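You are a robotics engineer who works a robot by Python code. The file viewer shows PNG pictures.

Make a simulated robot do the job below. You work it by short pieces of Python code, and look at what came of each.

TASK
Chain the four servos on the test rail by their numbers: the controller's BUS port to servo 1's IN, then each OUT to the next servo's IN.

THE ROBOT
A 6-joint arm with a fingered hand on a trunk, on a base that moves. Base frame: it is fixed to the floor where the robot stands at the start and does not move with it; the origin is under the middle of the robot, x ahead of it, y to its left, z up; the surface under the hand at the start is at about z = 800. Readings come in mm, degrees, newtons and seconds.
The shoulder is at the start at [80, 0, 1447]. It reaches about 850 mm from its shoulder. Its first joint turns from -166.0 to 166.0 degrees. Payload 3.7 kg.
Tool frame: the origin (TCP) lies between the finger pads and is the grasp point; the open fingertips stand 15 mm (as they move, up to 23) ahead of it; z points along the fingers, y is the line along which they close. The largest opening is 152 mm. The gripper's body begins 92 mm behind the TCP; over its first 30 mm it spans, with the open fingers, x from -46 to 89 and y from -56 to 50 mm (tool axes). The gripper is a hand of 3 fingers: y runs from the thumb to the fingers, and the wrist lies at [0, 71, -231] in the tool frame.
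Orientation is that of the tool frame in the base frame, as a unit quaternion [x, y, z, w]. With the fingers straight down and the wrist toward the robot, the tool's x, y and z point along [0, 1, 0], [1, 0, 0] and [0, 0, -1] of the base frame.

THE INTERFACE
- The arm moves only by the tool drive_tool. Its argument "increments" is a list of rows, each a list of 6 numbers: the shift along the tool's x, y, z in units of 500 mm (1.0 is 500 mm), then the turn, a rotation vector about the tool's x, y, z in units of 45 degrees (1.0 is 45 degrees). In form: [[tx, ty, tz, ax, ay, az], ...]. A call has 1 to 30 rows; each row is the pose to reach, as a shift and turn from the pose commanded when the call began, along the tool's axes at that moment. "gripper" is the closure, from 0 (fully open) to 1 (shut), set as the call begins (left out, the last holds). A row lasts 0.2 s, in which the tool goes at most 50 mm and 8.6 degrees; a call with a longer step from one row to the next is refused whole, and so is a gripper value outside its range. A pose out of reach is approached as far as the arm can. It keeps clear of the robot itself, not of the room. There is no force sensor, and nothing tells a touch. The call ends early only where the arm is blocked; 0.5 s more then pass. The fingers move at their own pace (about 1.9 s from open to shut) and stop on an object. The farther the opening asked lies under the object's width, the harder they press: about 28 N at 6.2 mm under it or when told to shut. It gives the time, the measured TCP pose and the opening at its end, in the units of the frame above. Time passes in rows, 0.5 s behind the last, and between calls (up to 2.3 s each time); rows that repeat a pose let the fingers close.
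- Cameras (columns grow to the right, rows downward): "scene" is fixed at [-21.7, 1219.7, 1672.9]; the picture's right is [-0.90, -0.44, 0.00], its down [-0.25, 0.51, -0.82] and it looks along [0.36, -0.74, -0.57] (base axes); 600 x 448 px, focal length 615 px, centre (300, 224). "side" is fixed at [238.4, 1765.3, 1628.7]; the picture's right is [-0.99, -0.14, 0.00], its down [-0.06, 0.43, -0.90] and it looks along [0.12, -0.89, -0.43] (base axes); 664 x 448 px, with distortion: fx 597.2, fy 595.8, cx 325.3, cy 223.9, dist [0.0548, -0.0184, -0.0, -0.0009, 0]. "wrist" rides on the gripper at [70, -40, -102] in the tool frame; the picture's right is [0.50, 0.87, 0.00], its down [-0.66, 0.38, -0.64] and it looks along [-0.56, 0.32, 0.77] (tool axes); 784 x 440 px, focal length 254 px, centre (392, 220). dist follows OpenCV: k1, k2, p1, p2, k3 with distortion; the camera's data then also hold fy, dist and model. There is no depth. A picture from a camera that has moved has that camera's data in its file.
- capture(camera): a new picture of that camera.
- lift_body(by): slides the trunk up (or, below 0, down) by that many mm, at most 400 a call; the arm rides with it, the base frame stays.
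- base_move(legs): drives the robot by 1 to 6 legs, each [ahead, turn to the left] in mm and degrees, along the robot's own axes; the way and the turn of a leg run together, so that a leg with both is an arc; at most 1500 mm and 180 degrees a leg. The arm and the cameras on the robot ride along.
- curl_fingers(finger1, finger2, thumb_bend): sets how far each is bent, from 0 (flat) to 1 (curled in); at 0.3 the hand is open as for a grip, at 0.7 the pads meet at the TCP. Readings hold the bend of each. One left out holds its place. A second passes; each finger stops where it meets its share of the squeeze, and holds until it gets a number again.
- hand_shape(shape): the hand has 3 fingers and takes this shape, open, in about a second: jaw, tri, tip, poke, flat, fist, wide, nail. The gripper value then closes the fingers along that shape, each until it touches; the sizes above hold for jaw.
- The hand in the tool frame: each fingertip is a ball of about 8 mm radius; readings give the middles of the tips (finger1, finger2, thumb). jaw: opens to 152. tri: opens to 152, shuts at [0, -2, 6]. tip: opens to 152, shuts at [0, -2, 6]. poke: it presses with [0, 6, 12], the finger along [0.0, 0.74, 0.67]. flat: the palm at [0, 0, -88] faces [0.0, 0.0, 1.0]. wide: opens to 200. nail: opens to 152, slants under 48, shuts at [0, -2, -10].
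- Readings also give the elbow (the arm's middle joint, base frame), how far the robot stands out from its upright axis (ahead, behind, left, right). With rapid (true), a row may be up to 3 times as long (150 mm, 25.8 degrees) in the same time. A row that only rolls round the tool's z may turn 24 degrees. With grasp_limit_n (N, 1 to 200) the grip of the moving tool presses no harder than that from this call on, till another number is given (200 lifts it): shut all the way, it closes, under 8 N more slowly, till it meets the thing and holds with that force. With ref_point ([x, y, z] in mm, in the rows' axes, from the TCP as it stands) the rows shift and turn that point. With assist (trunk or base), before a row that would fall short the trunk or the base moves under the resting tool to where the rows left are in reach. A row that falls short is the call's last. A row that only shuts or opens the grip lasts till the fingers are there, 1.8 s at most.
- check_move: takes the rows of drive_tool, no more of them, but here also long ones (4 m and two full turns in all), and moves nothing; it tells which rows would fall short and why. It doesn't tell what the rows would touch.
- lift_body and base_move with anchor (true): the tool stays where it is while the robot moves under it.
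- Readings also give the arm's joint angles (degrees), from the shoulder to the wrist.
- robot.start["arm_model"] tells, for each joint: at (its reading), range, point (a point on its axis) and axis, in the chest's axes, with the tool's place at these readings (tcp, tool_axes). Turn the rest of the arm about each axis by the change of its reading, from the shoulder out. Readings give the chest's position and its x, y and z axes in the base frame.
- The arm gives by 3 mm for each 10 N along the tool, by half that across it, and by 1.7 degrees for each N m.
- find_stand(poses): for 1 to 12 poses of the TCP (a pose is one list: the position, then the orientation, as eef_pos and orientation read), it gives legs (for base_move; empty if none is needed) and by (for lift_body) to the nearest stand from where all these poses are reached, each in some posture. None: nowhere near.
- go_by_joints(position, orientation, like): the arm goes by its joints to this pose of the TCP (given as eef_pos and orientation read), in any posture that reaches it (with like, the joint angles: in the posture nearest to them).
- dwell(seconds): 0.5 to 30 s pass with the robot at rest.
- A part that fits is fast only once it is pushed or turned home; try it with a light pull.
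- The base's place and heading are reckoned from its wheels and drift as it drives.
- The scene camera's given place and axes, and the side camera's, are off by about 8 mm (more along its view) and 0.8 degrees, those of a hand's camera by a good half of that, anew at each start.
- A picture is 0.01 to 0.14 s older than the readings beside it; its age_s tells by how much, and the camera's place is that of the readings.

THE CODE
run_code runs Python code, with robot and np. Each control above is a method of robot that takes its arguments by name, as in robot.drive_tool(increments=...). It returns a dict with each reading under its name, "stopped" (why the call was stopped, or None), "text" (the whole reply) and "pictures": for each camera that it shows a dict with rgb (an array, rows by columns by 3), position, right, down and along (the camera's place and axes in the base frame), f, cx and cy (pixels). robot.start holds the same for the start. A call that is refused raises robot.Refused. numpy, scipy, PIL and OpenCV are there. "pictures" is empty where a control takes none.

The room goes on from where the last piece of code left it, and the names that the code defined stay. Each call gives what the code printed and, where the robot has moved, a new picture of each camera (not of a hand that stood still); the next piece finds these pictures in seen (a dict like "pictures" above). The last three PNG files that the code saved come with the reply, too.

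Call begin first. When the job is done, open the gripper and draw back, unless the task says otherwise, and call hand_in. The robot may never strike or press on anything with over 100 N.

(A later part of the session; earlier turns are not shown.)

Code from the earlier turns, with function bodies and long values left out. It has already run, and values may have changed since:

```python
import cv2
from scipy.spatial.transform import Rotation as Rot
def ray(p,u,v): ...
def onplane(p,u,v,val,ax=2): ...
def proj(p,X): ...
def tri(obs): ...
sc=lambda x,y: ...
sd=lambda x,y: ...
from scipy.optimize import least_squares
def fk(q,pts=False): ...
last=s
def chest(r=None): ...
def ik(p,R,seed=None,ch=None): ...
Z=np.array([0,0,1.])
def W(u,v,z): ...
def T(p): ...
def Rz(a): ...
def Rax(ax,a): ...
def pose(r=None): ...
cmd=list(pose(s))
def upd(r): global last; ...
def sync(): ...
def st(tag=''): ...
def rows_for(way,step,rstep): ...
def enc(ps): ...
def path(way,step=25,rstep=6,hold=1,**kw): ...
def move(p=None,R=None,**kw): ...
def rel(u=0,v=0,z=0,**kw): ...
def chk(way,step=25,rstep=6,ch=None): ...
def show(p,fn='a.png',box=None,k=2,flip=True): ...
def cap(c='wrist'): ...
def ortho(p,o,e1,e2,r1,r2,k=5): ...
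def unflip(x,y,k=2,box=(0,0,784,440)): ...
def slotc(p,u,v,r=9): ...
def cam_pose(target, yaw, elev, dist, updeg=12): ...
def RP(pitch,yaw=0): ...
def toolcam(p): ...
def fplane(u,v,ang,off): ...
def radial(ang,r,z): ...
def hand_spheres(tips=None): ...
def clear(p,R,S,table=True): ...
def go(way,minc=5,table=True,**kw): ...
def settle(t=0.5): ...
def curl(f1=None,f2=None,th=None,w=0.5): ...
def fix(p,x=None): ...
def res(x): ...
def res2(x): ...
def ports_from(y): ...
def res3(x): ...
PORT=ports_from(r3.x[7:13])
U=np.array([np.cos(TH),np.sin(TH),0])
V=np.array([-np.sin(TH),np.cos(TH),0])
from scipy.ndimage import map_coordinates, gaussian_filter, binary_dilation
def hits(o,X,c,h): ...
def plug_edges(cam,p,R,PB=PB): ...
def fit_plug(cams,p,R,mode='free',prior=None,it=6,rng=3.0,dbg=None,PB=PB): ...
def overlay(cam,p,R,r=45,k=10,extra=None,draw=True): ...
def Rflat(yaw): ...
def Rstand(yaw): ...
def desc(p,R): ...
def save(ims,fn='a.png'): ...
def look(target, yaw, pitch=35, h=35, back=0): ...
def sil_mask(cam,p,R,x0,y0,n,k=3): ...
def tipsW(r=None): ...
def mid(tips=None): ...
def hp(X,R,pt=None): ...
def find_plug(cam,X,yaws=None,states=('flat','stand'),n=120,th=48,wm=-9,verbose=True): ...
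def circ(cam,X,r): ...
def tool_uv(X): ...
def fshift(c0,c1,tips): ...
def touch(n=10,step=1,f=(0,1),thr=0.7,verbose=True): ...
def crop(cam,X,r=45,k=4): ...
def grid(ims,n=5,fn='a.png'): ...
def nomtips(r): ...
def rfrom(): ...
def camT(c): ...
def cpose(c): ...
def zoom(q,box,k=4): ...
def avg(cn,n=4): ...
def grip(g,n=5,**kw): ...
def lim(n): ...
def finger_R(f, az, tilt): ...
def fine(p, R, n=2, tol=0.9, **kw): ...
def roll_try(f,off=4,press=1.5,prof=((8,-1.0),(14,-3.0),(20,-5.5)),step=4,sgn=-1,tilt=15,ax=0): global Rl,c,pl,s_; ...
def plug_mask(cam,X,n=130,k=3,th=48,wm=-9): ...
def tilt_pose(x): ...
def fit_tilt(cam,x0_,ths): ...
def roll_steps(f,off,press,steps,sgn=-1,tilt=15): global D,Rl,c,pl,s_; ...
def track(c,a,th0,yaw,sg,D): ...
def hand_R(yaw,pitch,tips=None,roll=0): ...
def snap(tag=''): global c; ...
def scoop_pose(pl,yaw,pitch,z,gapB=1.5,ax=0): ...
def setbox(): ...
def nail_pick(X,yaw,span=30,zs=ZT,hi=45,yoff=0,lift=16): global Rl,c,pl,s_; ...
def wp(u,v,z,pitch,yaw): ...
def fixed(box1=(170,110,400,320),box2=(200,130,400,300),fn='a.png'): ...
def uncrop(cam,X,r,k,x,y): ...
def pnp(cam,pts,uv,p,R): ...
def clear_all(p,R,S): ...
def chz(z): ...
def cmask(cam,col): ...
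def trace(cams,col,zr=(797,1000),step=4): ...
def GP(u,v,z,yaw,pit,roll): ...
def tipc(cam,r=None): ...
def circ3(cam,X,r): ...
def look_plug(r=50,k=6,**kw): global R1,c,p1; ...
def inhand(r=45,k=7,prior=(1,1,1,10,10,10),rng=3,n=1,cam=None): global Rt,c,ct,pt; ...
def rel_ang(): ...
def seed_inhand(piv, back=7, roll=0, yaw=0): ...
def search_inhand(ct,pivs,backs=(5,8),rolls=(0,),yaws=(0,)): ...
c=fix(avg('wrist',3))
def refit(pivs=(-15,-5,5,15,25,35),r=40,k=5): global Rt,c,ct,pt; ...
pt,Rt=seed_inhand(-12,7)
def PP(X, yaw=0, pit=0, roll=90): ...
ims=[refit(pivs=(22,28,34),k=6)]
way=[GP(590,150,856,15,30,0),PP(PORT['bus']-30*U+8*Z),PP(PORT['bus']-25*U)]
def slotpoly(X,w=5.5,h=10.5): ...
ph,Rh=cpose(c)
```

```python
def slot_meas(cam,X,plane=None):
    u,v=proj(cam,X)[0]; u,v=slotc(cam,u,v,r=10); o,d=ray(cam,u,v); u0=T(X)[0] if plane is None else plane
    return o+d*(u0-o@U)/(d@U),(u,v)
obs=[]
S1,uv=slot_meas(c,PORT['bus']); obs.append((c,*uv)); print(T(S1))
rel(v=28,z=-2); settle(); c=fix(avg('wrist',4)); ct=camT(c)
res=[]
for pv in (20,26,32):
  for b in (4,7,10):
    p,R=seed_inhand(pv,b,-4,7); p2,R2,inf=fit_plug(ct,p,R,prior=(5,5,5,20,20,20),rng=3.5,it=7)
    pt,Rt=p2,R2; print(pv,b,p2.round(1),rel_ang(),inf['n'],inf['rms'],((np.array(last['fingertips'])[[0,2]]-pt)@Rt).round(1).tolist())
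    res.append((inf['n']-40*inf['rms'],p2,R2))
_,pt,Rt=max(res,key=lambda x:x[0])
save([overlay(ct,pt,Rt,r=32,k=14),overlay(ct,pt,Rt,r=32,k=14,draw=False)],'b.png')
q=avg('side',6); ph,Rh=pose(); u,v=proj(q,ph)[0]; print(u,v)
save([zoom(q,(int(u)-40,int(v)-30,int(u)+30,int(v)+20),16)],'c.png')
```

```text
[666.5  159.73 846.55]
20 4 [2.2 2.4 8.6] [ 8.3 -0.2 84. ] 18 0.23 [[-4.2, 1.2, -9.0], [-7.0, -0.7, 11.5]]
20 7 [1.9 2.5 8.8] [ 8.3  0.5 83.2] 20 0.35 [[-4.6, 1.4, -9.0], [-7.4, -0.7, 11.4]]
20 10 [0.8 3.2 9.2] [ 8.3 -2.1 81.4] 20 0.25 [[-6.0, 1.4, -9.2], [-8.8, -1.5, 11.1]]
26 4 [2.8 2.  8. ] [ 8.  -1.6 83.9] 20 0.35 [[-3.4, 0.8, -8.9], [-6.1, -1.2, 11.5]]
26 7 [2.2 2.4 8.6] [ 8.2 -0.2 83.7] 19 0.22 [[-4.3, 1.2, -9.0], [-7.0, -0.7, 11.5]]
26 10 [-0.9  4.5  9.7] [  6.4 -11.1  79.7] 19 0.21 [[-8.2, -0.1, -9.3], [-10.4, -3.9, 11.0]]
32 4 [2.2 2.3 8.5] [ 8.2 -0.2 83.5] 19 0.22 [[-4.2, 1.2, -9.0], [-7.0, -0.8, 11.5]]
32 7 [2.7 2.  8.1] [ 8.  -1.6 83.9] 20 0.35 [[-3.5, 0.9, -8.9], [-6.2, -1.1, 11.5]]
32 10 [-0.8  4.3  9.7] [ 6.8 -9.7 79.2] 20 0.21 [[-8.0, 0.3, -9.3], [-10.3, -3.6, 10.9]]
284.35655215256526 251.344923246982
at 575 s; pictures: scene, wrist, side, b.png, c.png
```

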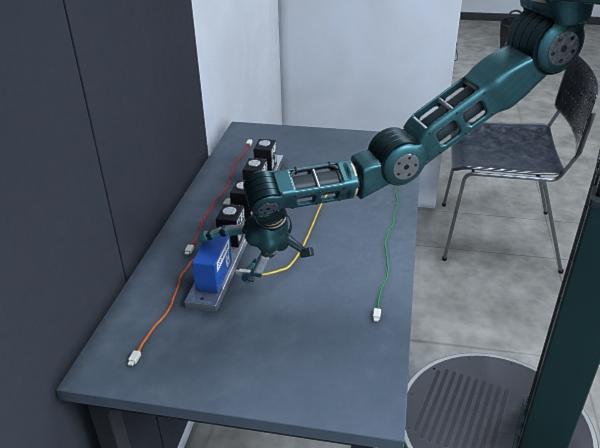

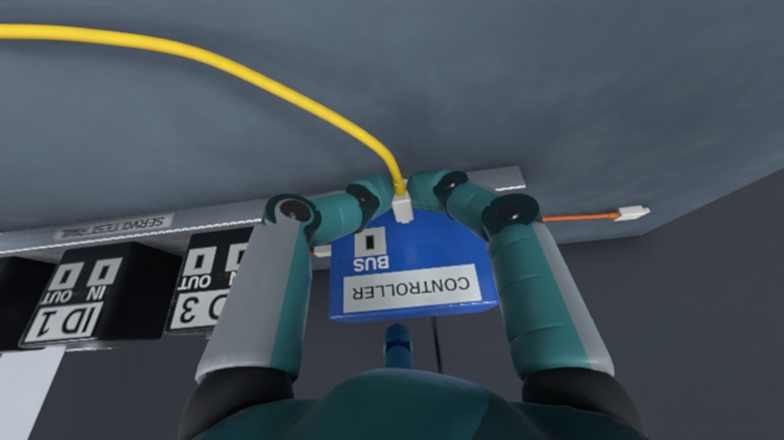

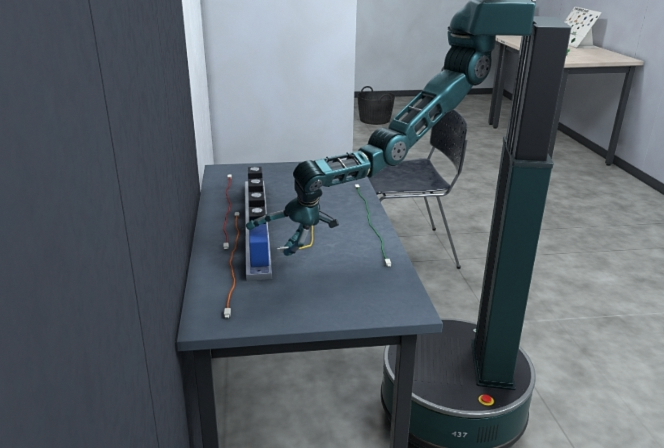

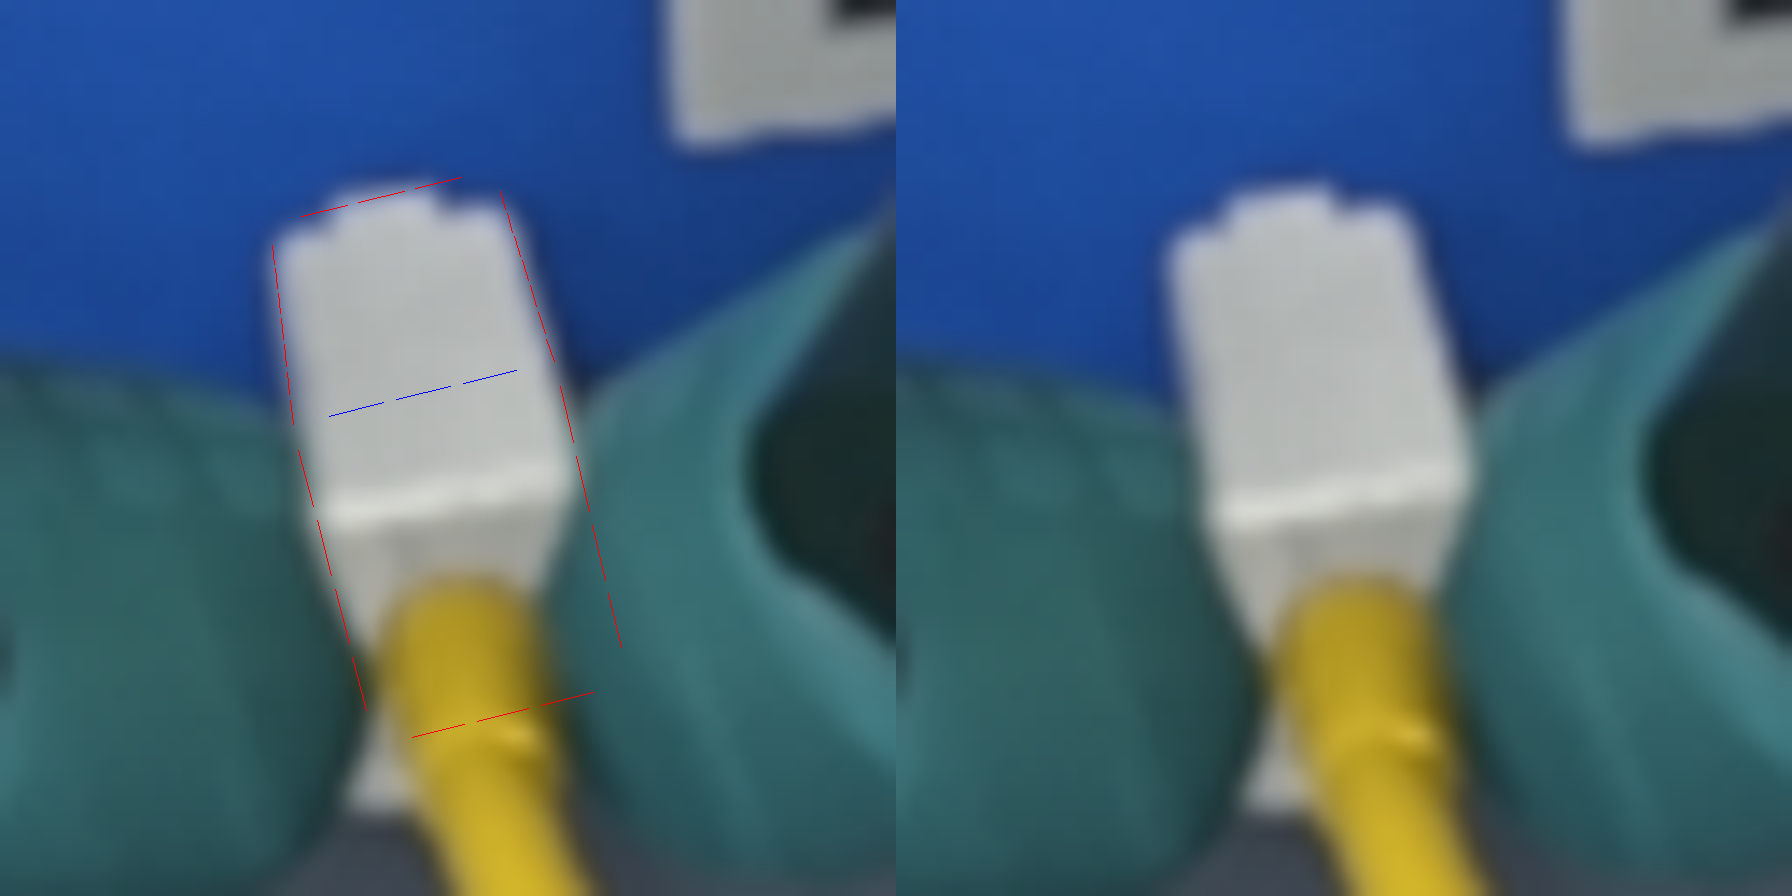

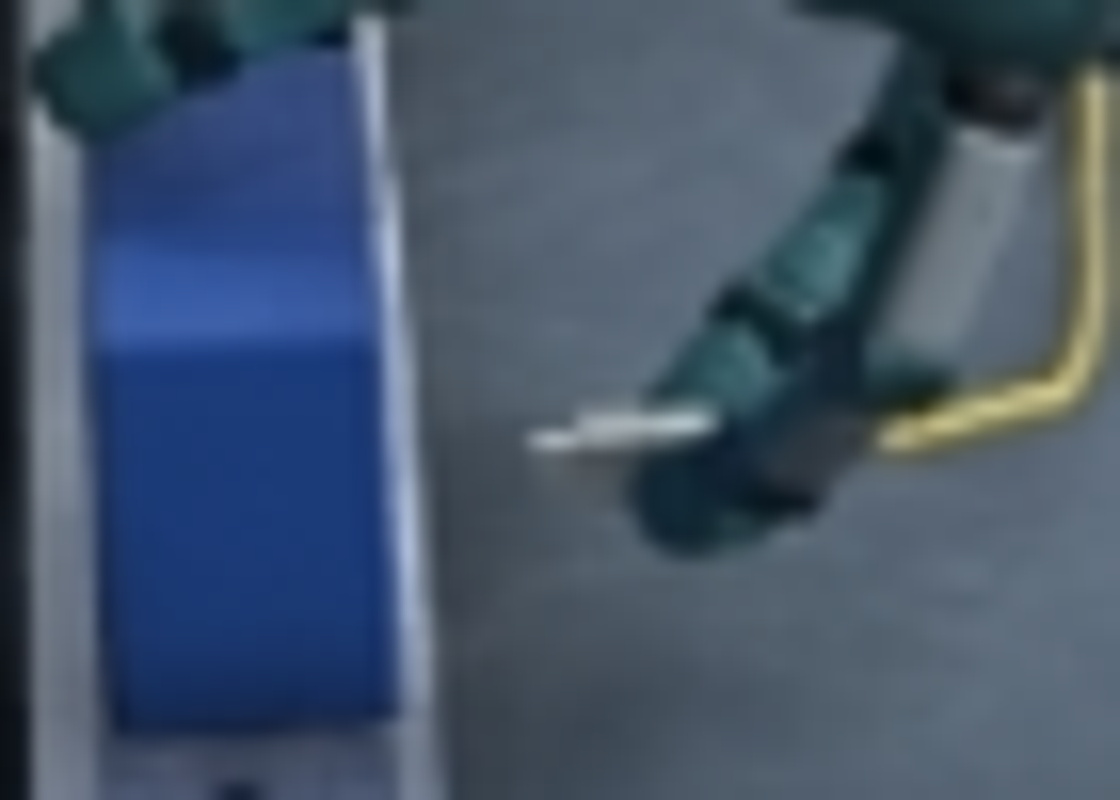

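```python
ptc=pt.copy()
def pnp2(cam,pts,uv,p,R,back=None,wb=1.0,wt=None):
    pts=np.array(pts,float);uv=np.array(uv,float); m=mid()
    def ap(x): return p+x[:3],R@Rot.from_rotvec(x[3:]).as_matrix()
    def f(x):
        a,B=ap(x); r=((proj(cam,pts@B.T+a)-uv)*(1 if wt is None else np.array(wt)[:,None])).ravel()/0.3
        return r if back is None else np.r_[r,((m-a)@B[:,0]+back)/wb]
    r=least_squares(f,np.zeros(6)); print('res',(r.fun*0.3).round(1))
    return ap(r.x)
P3=[(11.5,6.8,-4.9),(11.5,6.8,4.9),(-11.7,6.7,-4.9),(-11.7,6.7,4.9),(19.8,4.8,-2.45),(19.8,4.8,2.45)]
UV=[uncrop(ct,ptc,32,14,*q) for q in [(274,238),(508,199),(314,516),(576,474),(332,197),(439,181)]]
pt,Rt=pnp2(ct,P3,UV,*seed_inhand(25,6.5,-4,7),back=6.5,wb=0.5)
print(pt,rel_ang(),((np.array(last['fingertips'])[[0,2]]-pt)@Rt).round(1))
save([overlay(ct,pt,Rt,r=32,k=14)],'b.png')
def tipw(r=None,cam=None):
    ph,Rh=cpose(cam) if cam is not None else pose(r); return ph+Rh@(pt+Rt[:,0]*20)
print(T(tipw()))
```

```text
res [-0.3 -0.3  0.  -0.4  0.2  0.  -0.1  0.2  0.2  0.2  0.   0.3  0. ]
[1.71 2.72 9.34] [ 7.3 -3.  83.9] [[-5.3  1.4 -8.9]
 [-7.7 -0.6 11.6]]
[643.11 187.79 841.7 ]
at 575 s; pictures: b.png
```

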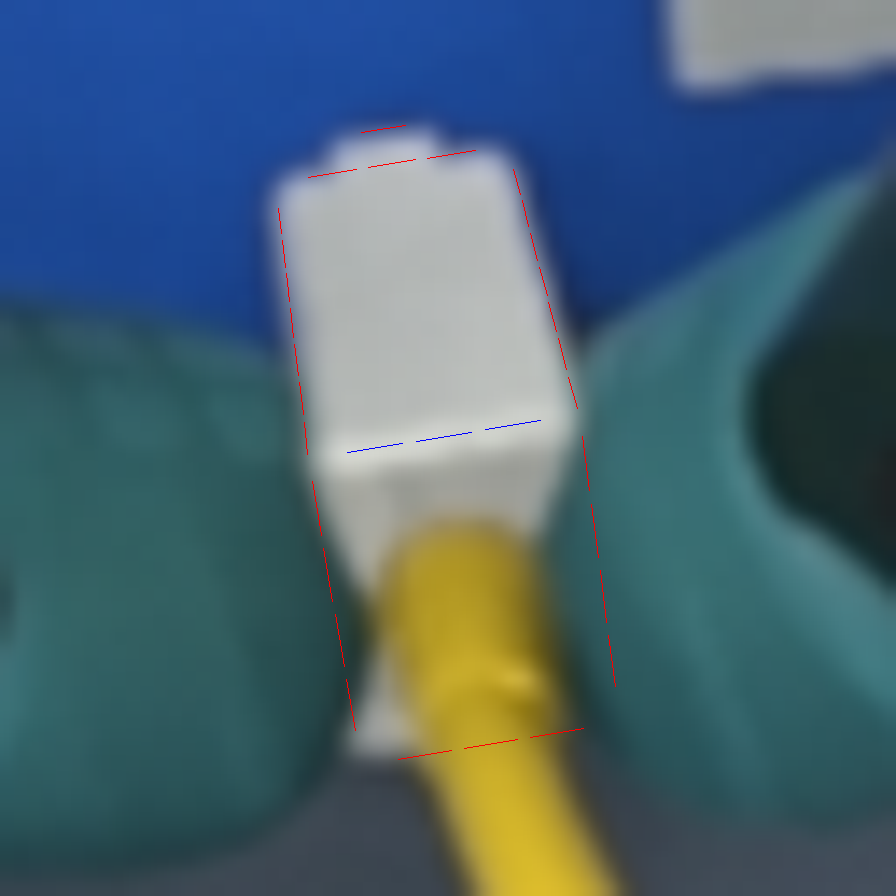

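```python
def port_tpl(cam,X):
    g=ortho(cam,X,V,Z,(-16,16),(-16,24),k=4).astype(np.float32).min(2); return g
def port_track(cam,X,tpl,zmin=6.5):
    a=np.arange(-16,16,.25);b=np.arange(-16,24,.25);A,B=np.meshgrid(a,b); m=(B>zmin)&(B<21)&(np.abs(A)<13.5)
    g=cam['rgb'].astype(np.float32).min(2); t=tpl[m]; t=(t-t.mean())/t.std(); P=X+A[m][:,None]*V+B[m][:,None]*Z
    def f(x):
        uv=proj(cam,P+x[0]*V+x[1]*Z)-.5; s=map_coordinates(g,[uv[:,1],uv[:,0]],order=1); return (s-s.mean())/s.std()-t
    x0=min(((i,j) for i in np.arange(-3,3.1,1) for j in np.arange(-3,3.1,1)),key=lambda x:np.sum(f(x)**2))
    r=least_squares(f,np.array(x0,float),diff_step=None,x_scale=1,jac=lambda x:np.stack([(f(x+e*.1)-f(x-e*.1))/.2 for e in np.eye(2)],1))
    return X+r.x[0]*V+r.x[1]*Z,float(np.sqrt(np.mean(r.fun**2)))
def pshift(c0,c1):
    # image shift of the plug's rear/top between two wrist pictures
    u,v=proj(camT(c0),pt+Rt@[-12,4,0])[0].astype(int)
    g0=c0['rgb'].astype(np.float32);g1=c1['rgb'].astype(np.float32)
    t=g0[v-12:v+6,u-16:u+16]; s_=g1[v-22:v+16,u-26:u+26]
    m=cv2.matchTemplate(s_,t,cv2.TM_CCOEFF_NORMED); j,i=np.unravel_index(np.argmax(m[1:-1,1:-1]),(m.shape[0]-2,m.shape[1]-2)); j+=1;i+=1
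    sub=lambda a,b,c_:0.5*(a-c_)/(a-2*b+c_-1e-9)
    return np.array([i-10+sub(*m[j,i-1:i+2]),j-10+sub(*m[j-1:j+2,i])])
cref=c
go([PP(S1-22*U)],minc=4,step=10); settle(); c=fix(avg('wrist',2))
SL,uv=slot_meas(c,S1); tpl=port_tpl(c,SL); print('slot',T(SL),'tip',T(tipw(cam=c)))
def status(tag=''):
    global c,SLc
    c=fix(cap()); SLc,q=port_track(c,SL,tpl); e=T(tipw(cam=c)-SLc)
    print(tag,'tip-slot',e.round(2),'q',round(q,2),'slot',T(SLc).round(1),'lag',T(cpose(c)[0]-cmd[0]).round(1),'pshift',pshift(cref,c).round(2))
    return e
def servo(d,n=3,tol=0.3):
    for i in range(n):
        e=status(f'servo {d}')
        if np.hypot(e[1],e[2])<tol and abs(e[0]+d)<1: break
        rel(-d-e[0],-e[1],-e[2],hold=2,step=8)
def pview(k=9,r=40):
    ph,Rh=cpose(c); return overlay(c,Rh@pt+ph,Rh@Rt,r=r,k=k,extra=[slotpoly(SLc)])
servo(10,2); servo(4,4); status(); save([pview(),crop(camT(c),pt,r=40,k=9)])
```

```text
slot [666.5  159.65 845.42] tip [645.7  158.72 842.91]
servo 10 tip-slot [-20.81  -0.93  -2.5 ] q 0.08 slot [666.5 159.7 845.4] lag [ 1.2 -0.8 -3.5] pshift [ 0.02 -0.05]
servo 10 tip-slot [-11.48  -1.37   0.9 ] q 0.16 slot [666.5 160.9 847.1] lag [-0.3 -1.  -0.9] pshift [ 0.02 -0.07]
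servo 4 tip-slot [-10.2    0.32   0.1 ] q 0.16 slot [666.5 161.1 846.3] lag [-0.5 -0.4 -1.6] pshift [ 0.02 -0.05]
servo 4 tip-slot [-4.1   0.16 -0.56] q 0.16 slot [666.5 160.2 846.6] lag [-0.6 -1.2 -1.9] pshift [ 0.03 -0.07]
servo 4 tip-slot [-4.29  0.18 -0.48] q 0.16 slot [666.5 160.2 846.6] lag [-0.8 -1.  -2.3] pshift [ 0.05 -0.1 ]
servo 4 tip-slot [-4.36 -0.48  0.45] q 0.17 slot [666.5 161.2 847.4] lag [-1.2 -0.5 -1. ] pshift [ 0.03 -0.08]
 tip-slot [-4.26 -0.61  0.43] q 0.17 slot [666.5 161.3 847.5] lag [-1.5 -0.9 -0.6] pshift [ 0.04 -0.08]
at 581 s; pictures: scene, wrist, side, a.png
```

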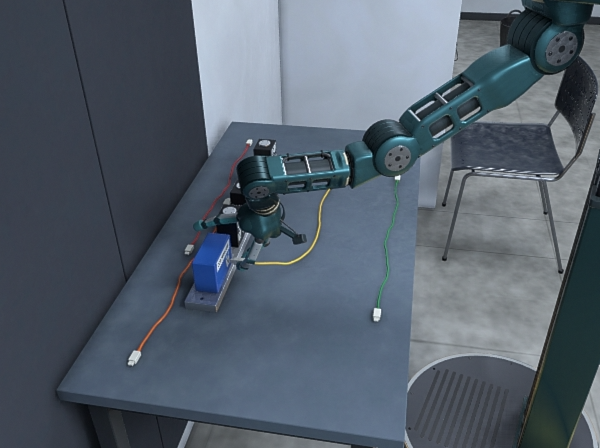

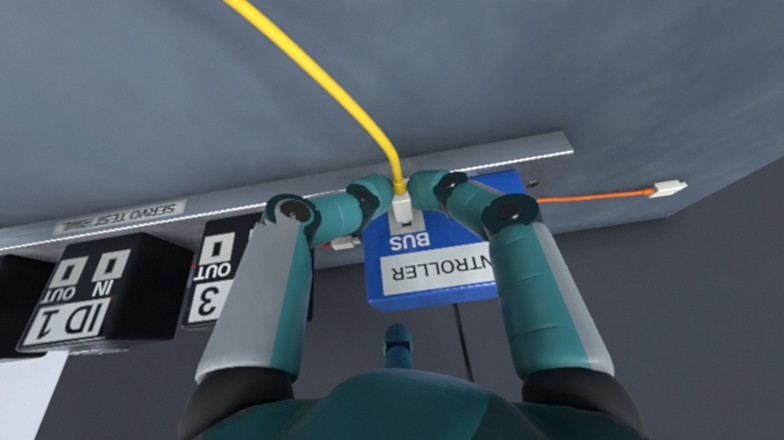

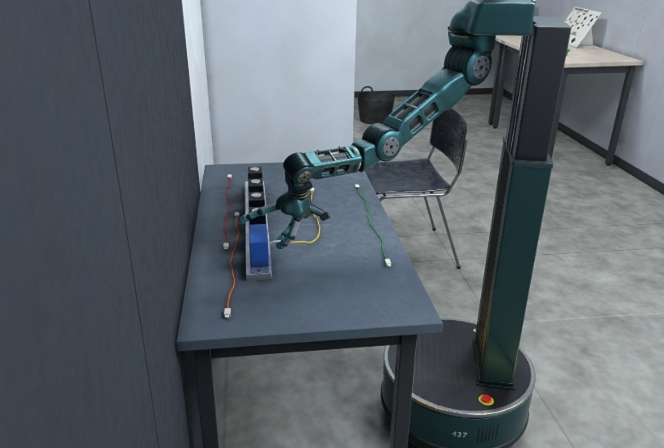

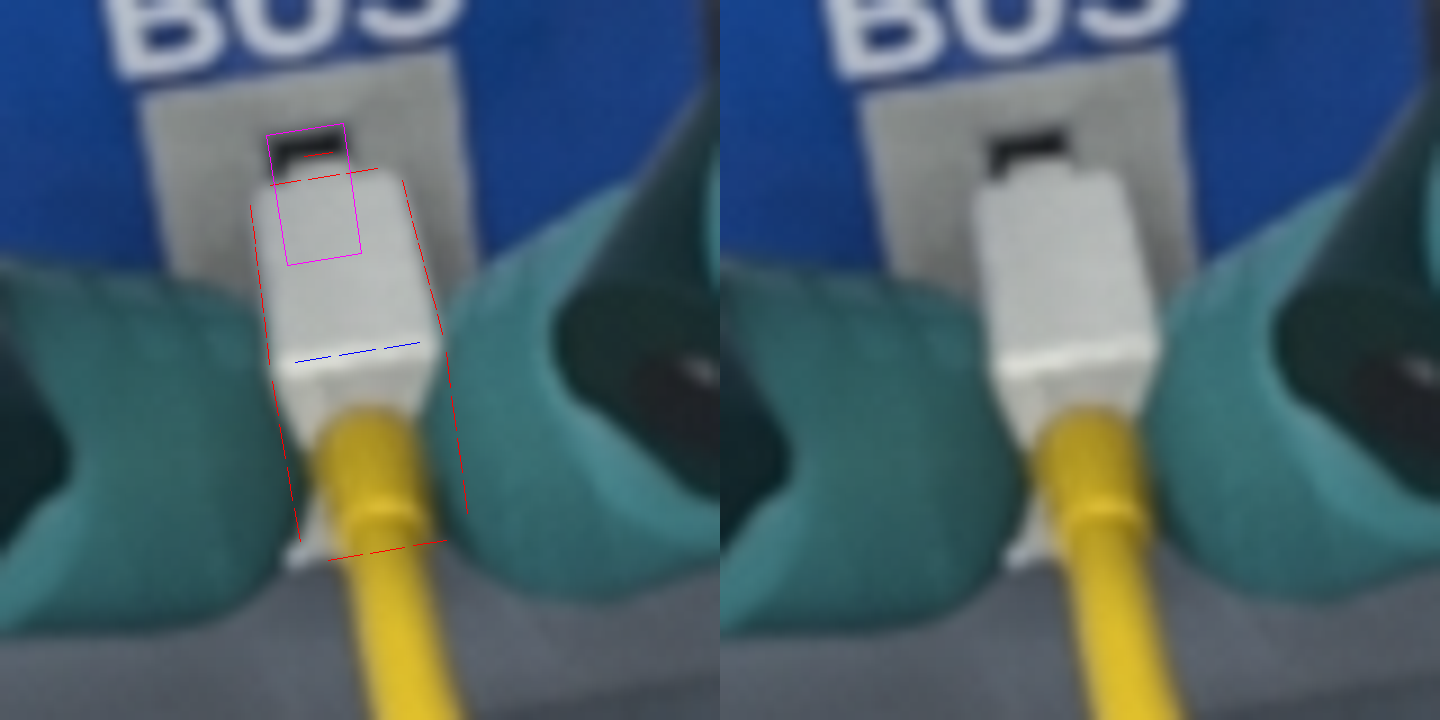

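```python
ims=[]; e=status()
for i in range(5):
    corr=-e[1:]*(0.8 if e[0]<0 else 0)
    rel(2,*corr,hold=2); e=status(f'step {i}'); ims.append(crop(camT(c),pt,r=36,k=5))
    if np.linalg.norm(pshift(cref,c))>1.0: break
save(ims)
```

```text
tip-slot [-4.26 -0.61  0.42] q 0.17 slot [666.5 161.3 847.5] lag [-1.5 -0.9 -0.6] pshift [ 0.04 -0.08]
step 0 tip-slot [-3.21  1.1  -0.31] q 0.18 slot [666.5 160.1 845.7] lag [-2.4 -1.  -2.7] pshift [ 0.04 -0.1 ]
step 1 tip-slot [-0.56 -0.78  0.29] q 0.2 slot [666.5 158.9 844.6] lag [-1.8 -3.2 -3.5] pshift [ 0.06 -0.1 ]
step 2 tip-slot [1.28 0.73 0.42] q 0.21 slot [666.5 160.  846.3] lag [-2.  -1.1 -1.5] pshift [ 0.03 -0.17]
step 3 tip-slot [3.17 0.42 0.35] q 0.23 slot [666.5 159.9 845.1] lag [-2.  -1.5 -2.6] pshift [ 0.08 -0.77]
step 4 tip-slot [ 4.05  0.55 -0.13] q 0.24 slot [666.5 158.8 846. ] lag [-3.1 -2.5 -2.2] pshift [ 0.3  -1.92]
at 585 s; pictures: scene, wrist, side, a.png
```

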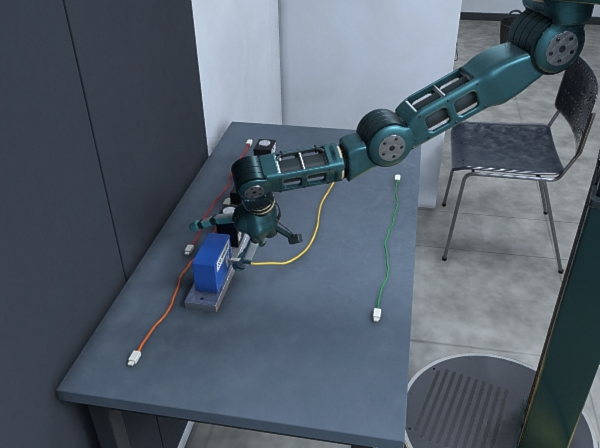

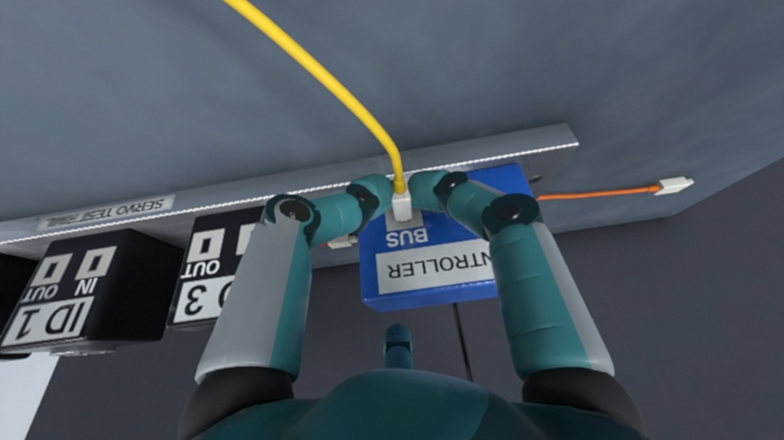

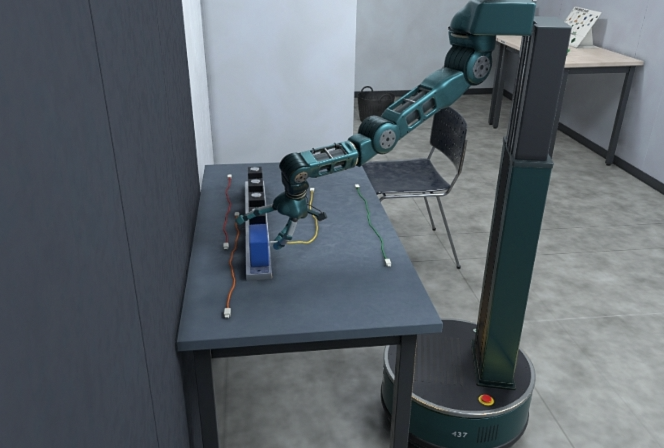

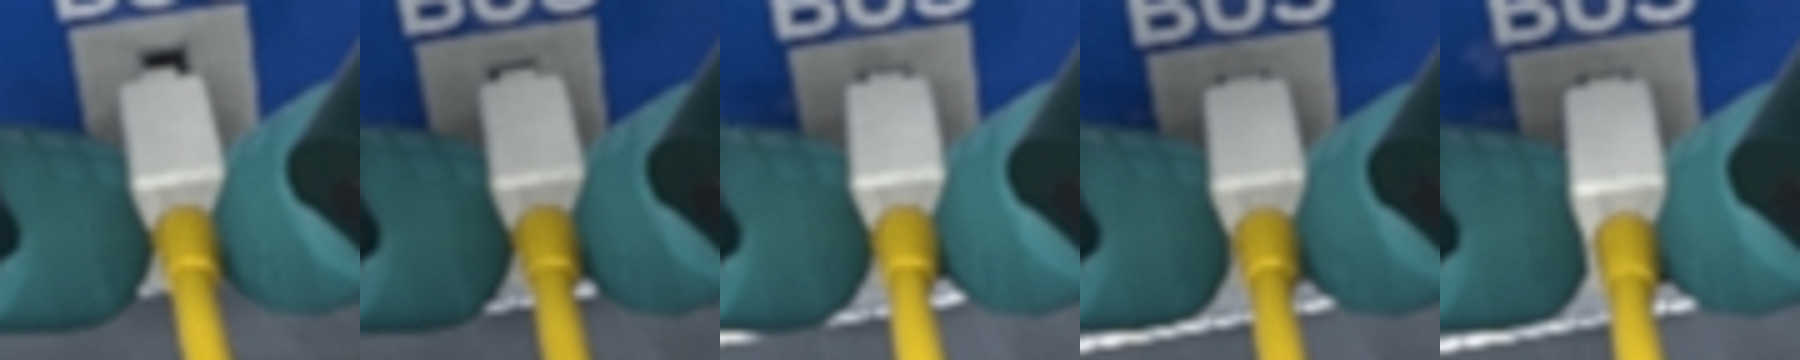

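```python
c=fix(avg('wrist',5)); ct=camT(c)
save([crop(ct,pt+Rt[:,0]*8,r=26,k=18)],'a.png')
q=avg('side',6); q2=avg('scene',6)
save([zoom(q,(255,228,300,258),20),zoom(q2,(215,245,260,275),20)],'b.png'); print(last['fingertips'],last['opening'])
```

```text
[[12.3, 7.4, 6.4], [-97.7, 57.3, -12.0], [0.1, -10.7, 6.1]] 6.3
at 585 s; pictures: a.png, b.png
```

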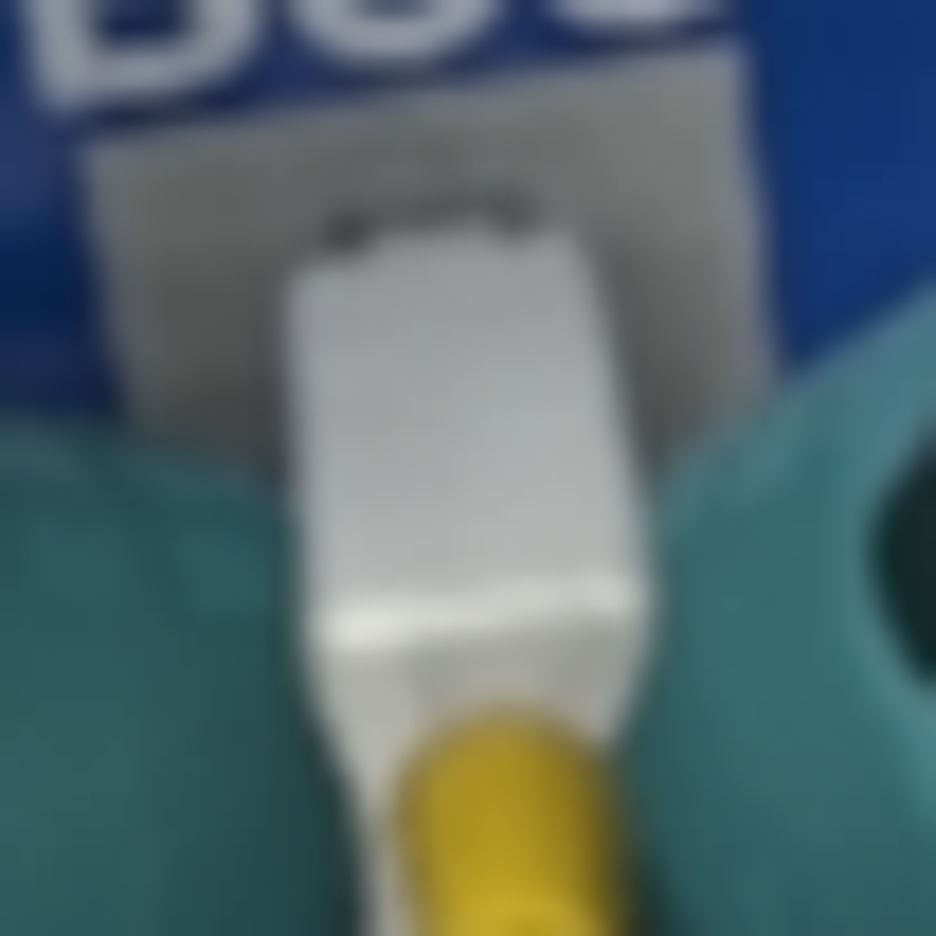

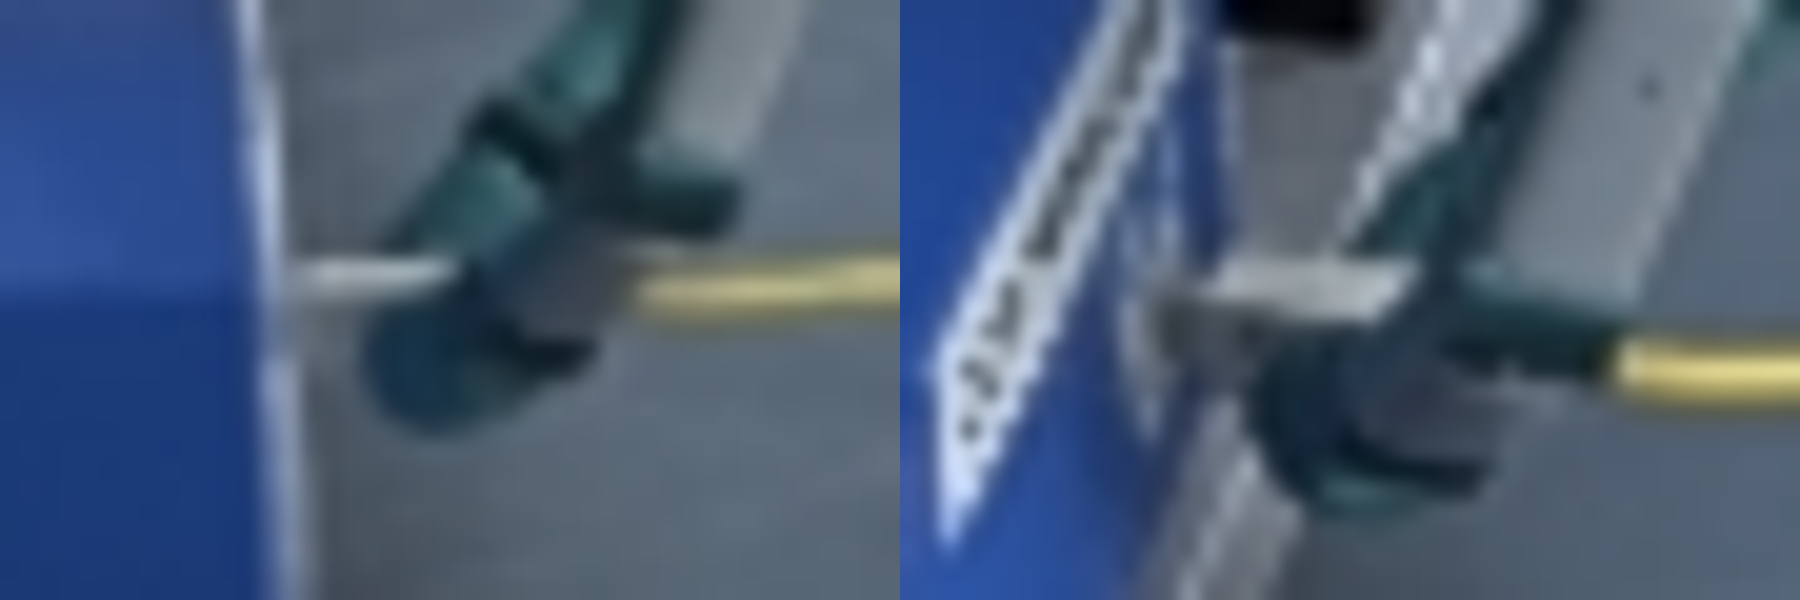

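```python
lim(20); curl(0.78,None,0.686); print(last['opening']); status(); ims=[crop(camT(c),pt,r=36,k=5)]; ims2=[zoom(cap('scene'),(215,245,251,281),10)]
for i in range(4):
    rel(1.5,hold=2); e=status(f'push {i}'); print(last['fingertips'][0],last['fingertips'][2],last['opening']); ims.append(crop(camT(c),pt,r=36,k=5)); ims2.append(zoom(avg('scene',2),(215,245,251,281),10))
    if np.linalg.norm(pshift(cref,c))>5: break
grid(ims+ims2,len(ims))
```

```text
bend [0.69, 0.04, 0.67] tips [[10.9, 5.9, 5.1], [-97.7, 57.3, -12.0], [0.1, -13.2, 6.5]]
5.9
 tip-slot [5.41 0.75 0.85] q 0.28 slot [666.5 159.5 844.9] lag [-1.8 -1.6 -2.4] pshift [-4.09 -3.87]
push 0 tip-slot [6.32 0.77 0.27] q 0.27 slot [666.5 159.2 845.4] lag [-2.4 -1.9 -2.4] pshift [-3.97 -4.32]
[10.9, 5.9, 5.1] [0.1, -13.2, 6.5] 5.9
at 587 s; pictures: scene, wrist, side, a.png
```

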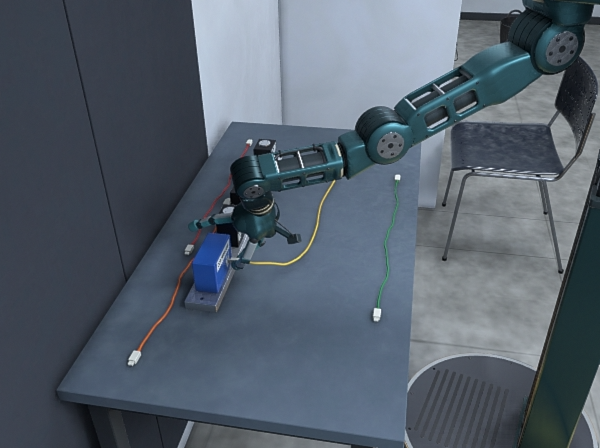

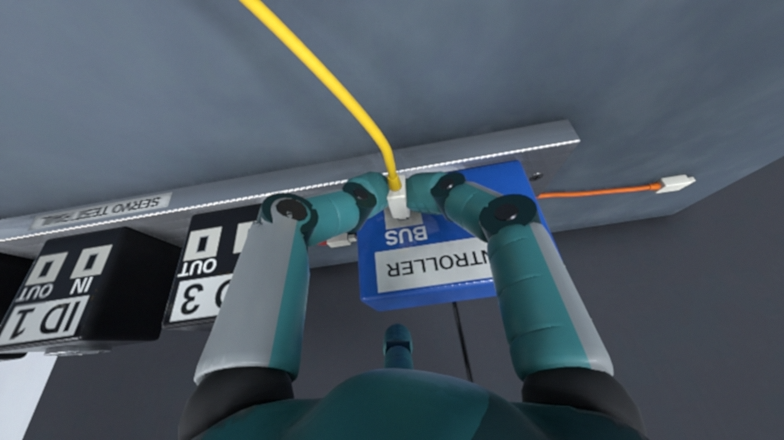

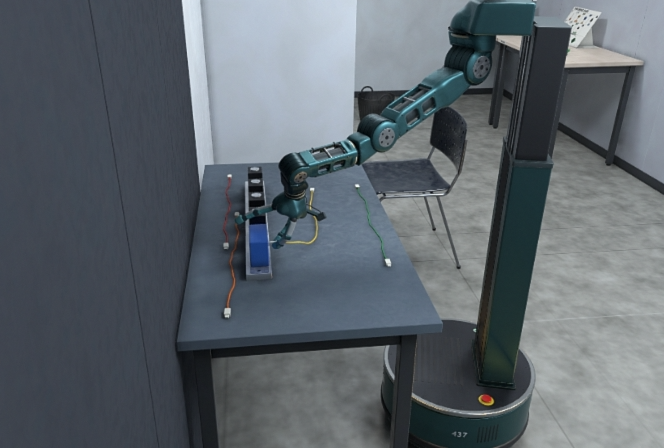

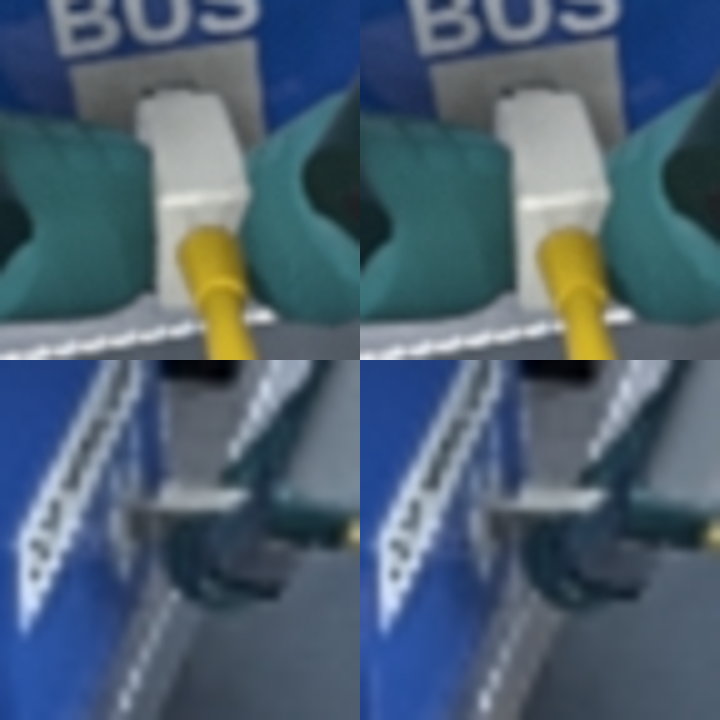

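```python
rel(-14,hold=1,step=5); rel(v=26,z=-2); settle(); c=fix(avg('wrist',4)); ct=camT(c); ptc=pt.copy()
print(last['fingertips'],last['opening'])
save([overlay(ct,pt,Rt,r=32,k=14),overlay(ct,pt,Rt,r=32,k=14,draw=False)],'a.png')
q=avg('side',6); q2=avg('scene',6)
save([zoom(q,(260,232,305,262),20),zoom(q2,(212,255,257,285),20)],'b.png')
```

```text
[[10.9, 5.9, 5.1], [-97.7, 57.3, -12.0], [0.1, -13.2, 6.5]] 6.0
at 590 s; pictures: scene, wrist, side, a.png, b.png
```

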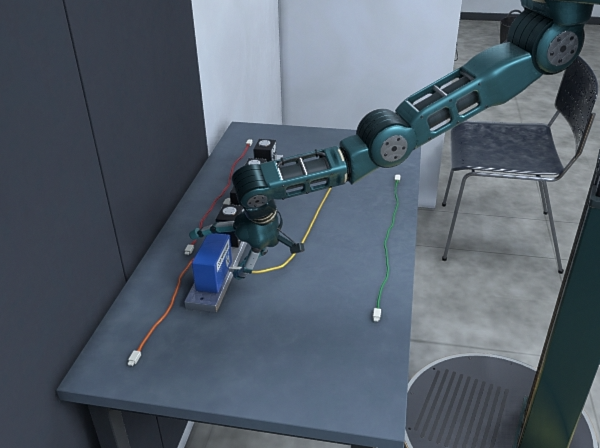

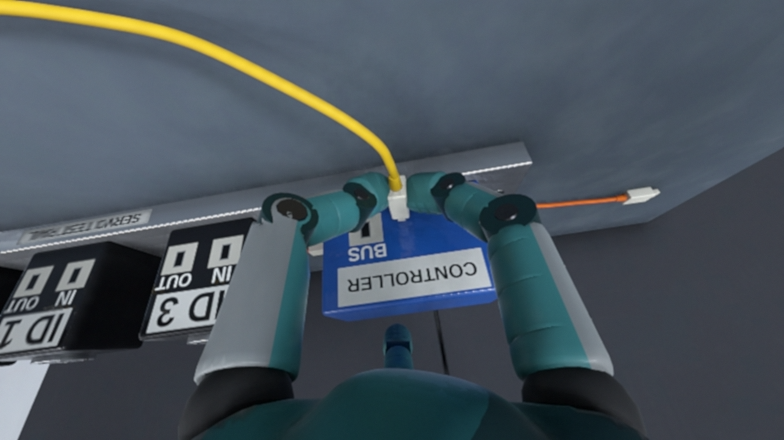

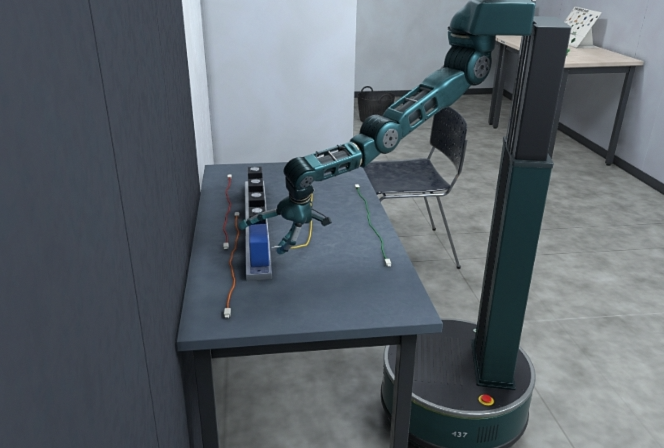

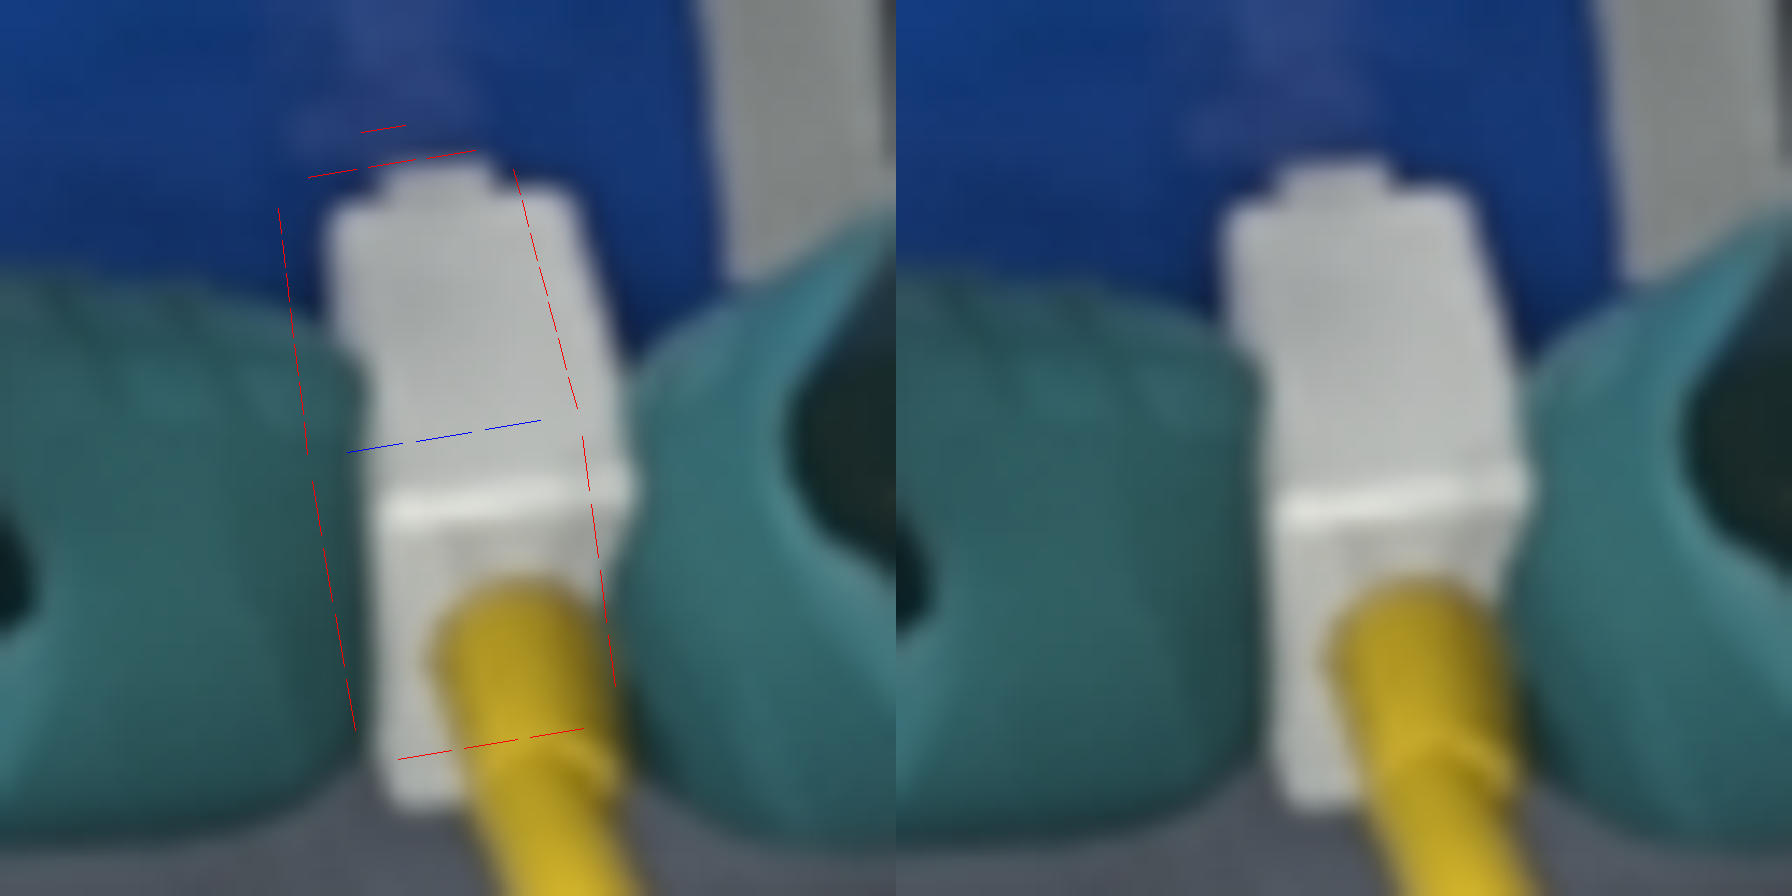

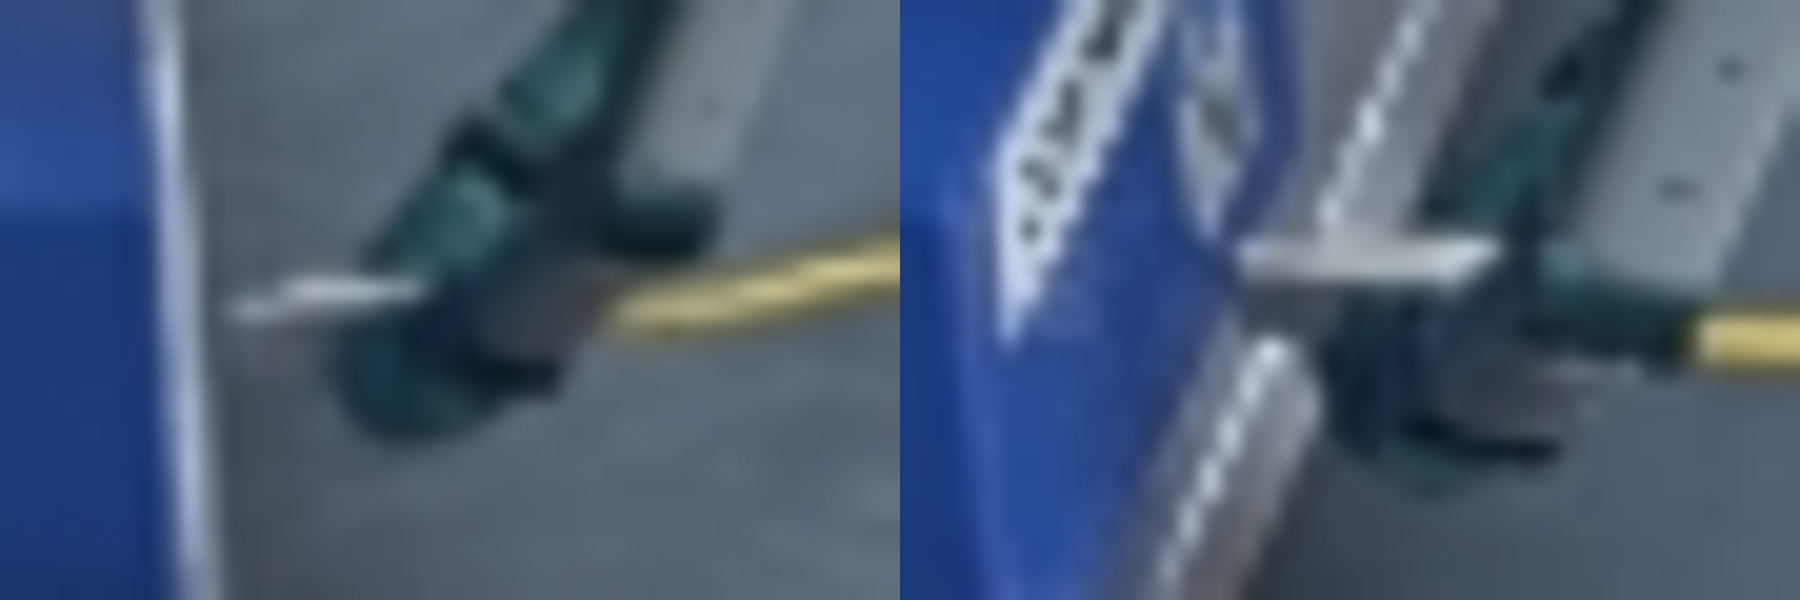

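```python
UV=[uncrop(ct,ptc,32,14,*q) for q in [(330,208),(570,183),(372,514),(636,486),(382,166),(490,156)]]
pt,Rt=pnp2(ct,P3,UV,pt,Rt,back=4.8,wb=0.5)
print(pt,rel_ang(),((np.array(last['fingertips'])[[0,2]]-pt)@Rt).round(1)); cref=c
im0=overlay(ct,pt,Rt,r=36,k=5)
go([PP(SL-8*U+7.5*V+1*Z)],minc=3,step=8); settle(); e=status()
rel(-2.5-e[0],7.5-e[1],-e[2],hold=2); ims=[im0]
for i in range(9):
    e=status(f'touch {i}')
    if np.linalg.norm(pshift(cref,c))>0.45: break
    rel(0.8,hold=2)
ims.append(crop(camT(c),pt,r=36,k=5)); rel(-5,hold=2); status(); save(ims)
```

```text
res [-0.1 -0.4  0.2 -0.5  0.3  0.1 -0.3  0.1  0.1  0.3 -0.2  0.4 -0. ]
[ 3.07 -0.26  8.79] [ 6.6 -1.5 87.5] [[-3.8  2.4 -9.6]
 [-5.9 -0.  12.1]]
 tip-slot [-7.15  4.7  -2.08] q 0.18 slot [666.5 160.  846.1] lag [ 0.9 -2.4 -2.3] pshift [ 0.07 -0.06]
touch 0 tip-slot [-5.46  7.45  1.37] q 0.22 slot [666.5 160.4 845.6] lag [-2.1 -2.  -1.6] pshift [ 0.06 -0.05]
touch 1 tip-slot [-5.59  7.39  1.15] q 0.22 slot [666.5 160.4 845.5] lag [-3.  -2.  -1.8] pshift [ 0.08 -0.06]
touch 2 tip-slot [-5.62  7.37  1.16] q 0.22 slot [666.5 160.4 845.5] lag [-3.9 -2.1 -1.8] pshift [ 0.07 -0.06]
touch 3 tip-slot [-4.6   6.19  1.21] q 0.19 slot [666.5 159.2 845.7] lag [-3.6 -4.5 -1.5] pshift [ 0.08 -0.07]
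touch 4 tip-slot [-4.34  6.34  1.46] q 0.19 slot [666.5 159.1 845.7] lag [-4.2 -4.4 -1.3] pshift [ 0.09 -0.05]
touch 5 tip-slot [-3.04  6.8   2.26] q 0.19 slot [666.5 160.9 845.8] lag [-3.7 -2.2 -0.4] pshift [ 0.1  -0.05]
touch 6 tip-slot [-3.35  6.7   2.02] q 0.19 slot [666.5 160.9 845.7] lag [-4.8 -2.3 -0.7] pshift [ 0.09 -0.05]
touch 7 tip-slot [-4.09  6.12  3.15] q 0.21 slot [666.5 160.8 845.3] lag [-6.3 -3.  -0. ] pshift [ 0.09 -0.04]
touch 8 tip-slot [-4.1   6.15  3.08] q 0.22 slot [666.5 160.8 845.3] lag [-7.1 -3.  -0.1] pshift [ 0.09 -0.05]
 tip-slot [-9.07  7.43  2.62] q 0.22 slot [666.5 160.1 846.7] lag [-7.9 -2.3  0.9] pshift [ 0.11 -0.  ]
at 599 s; pictures: scene, wrist, side, a.png
```

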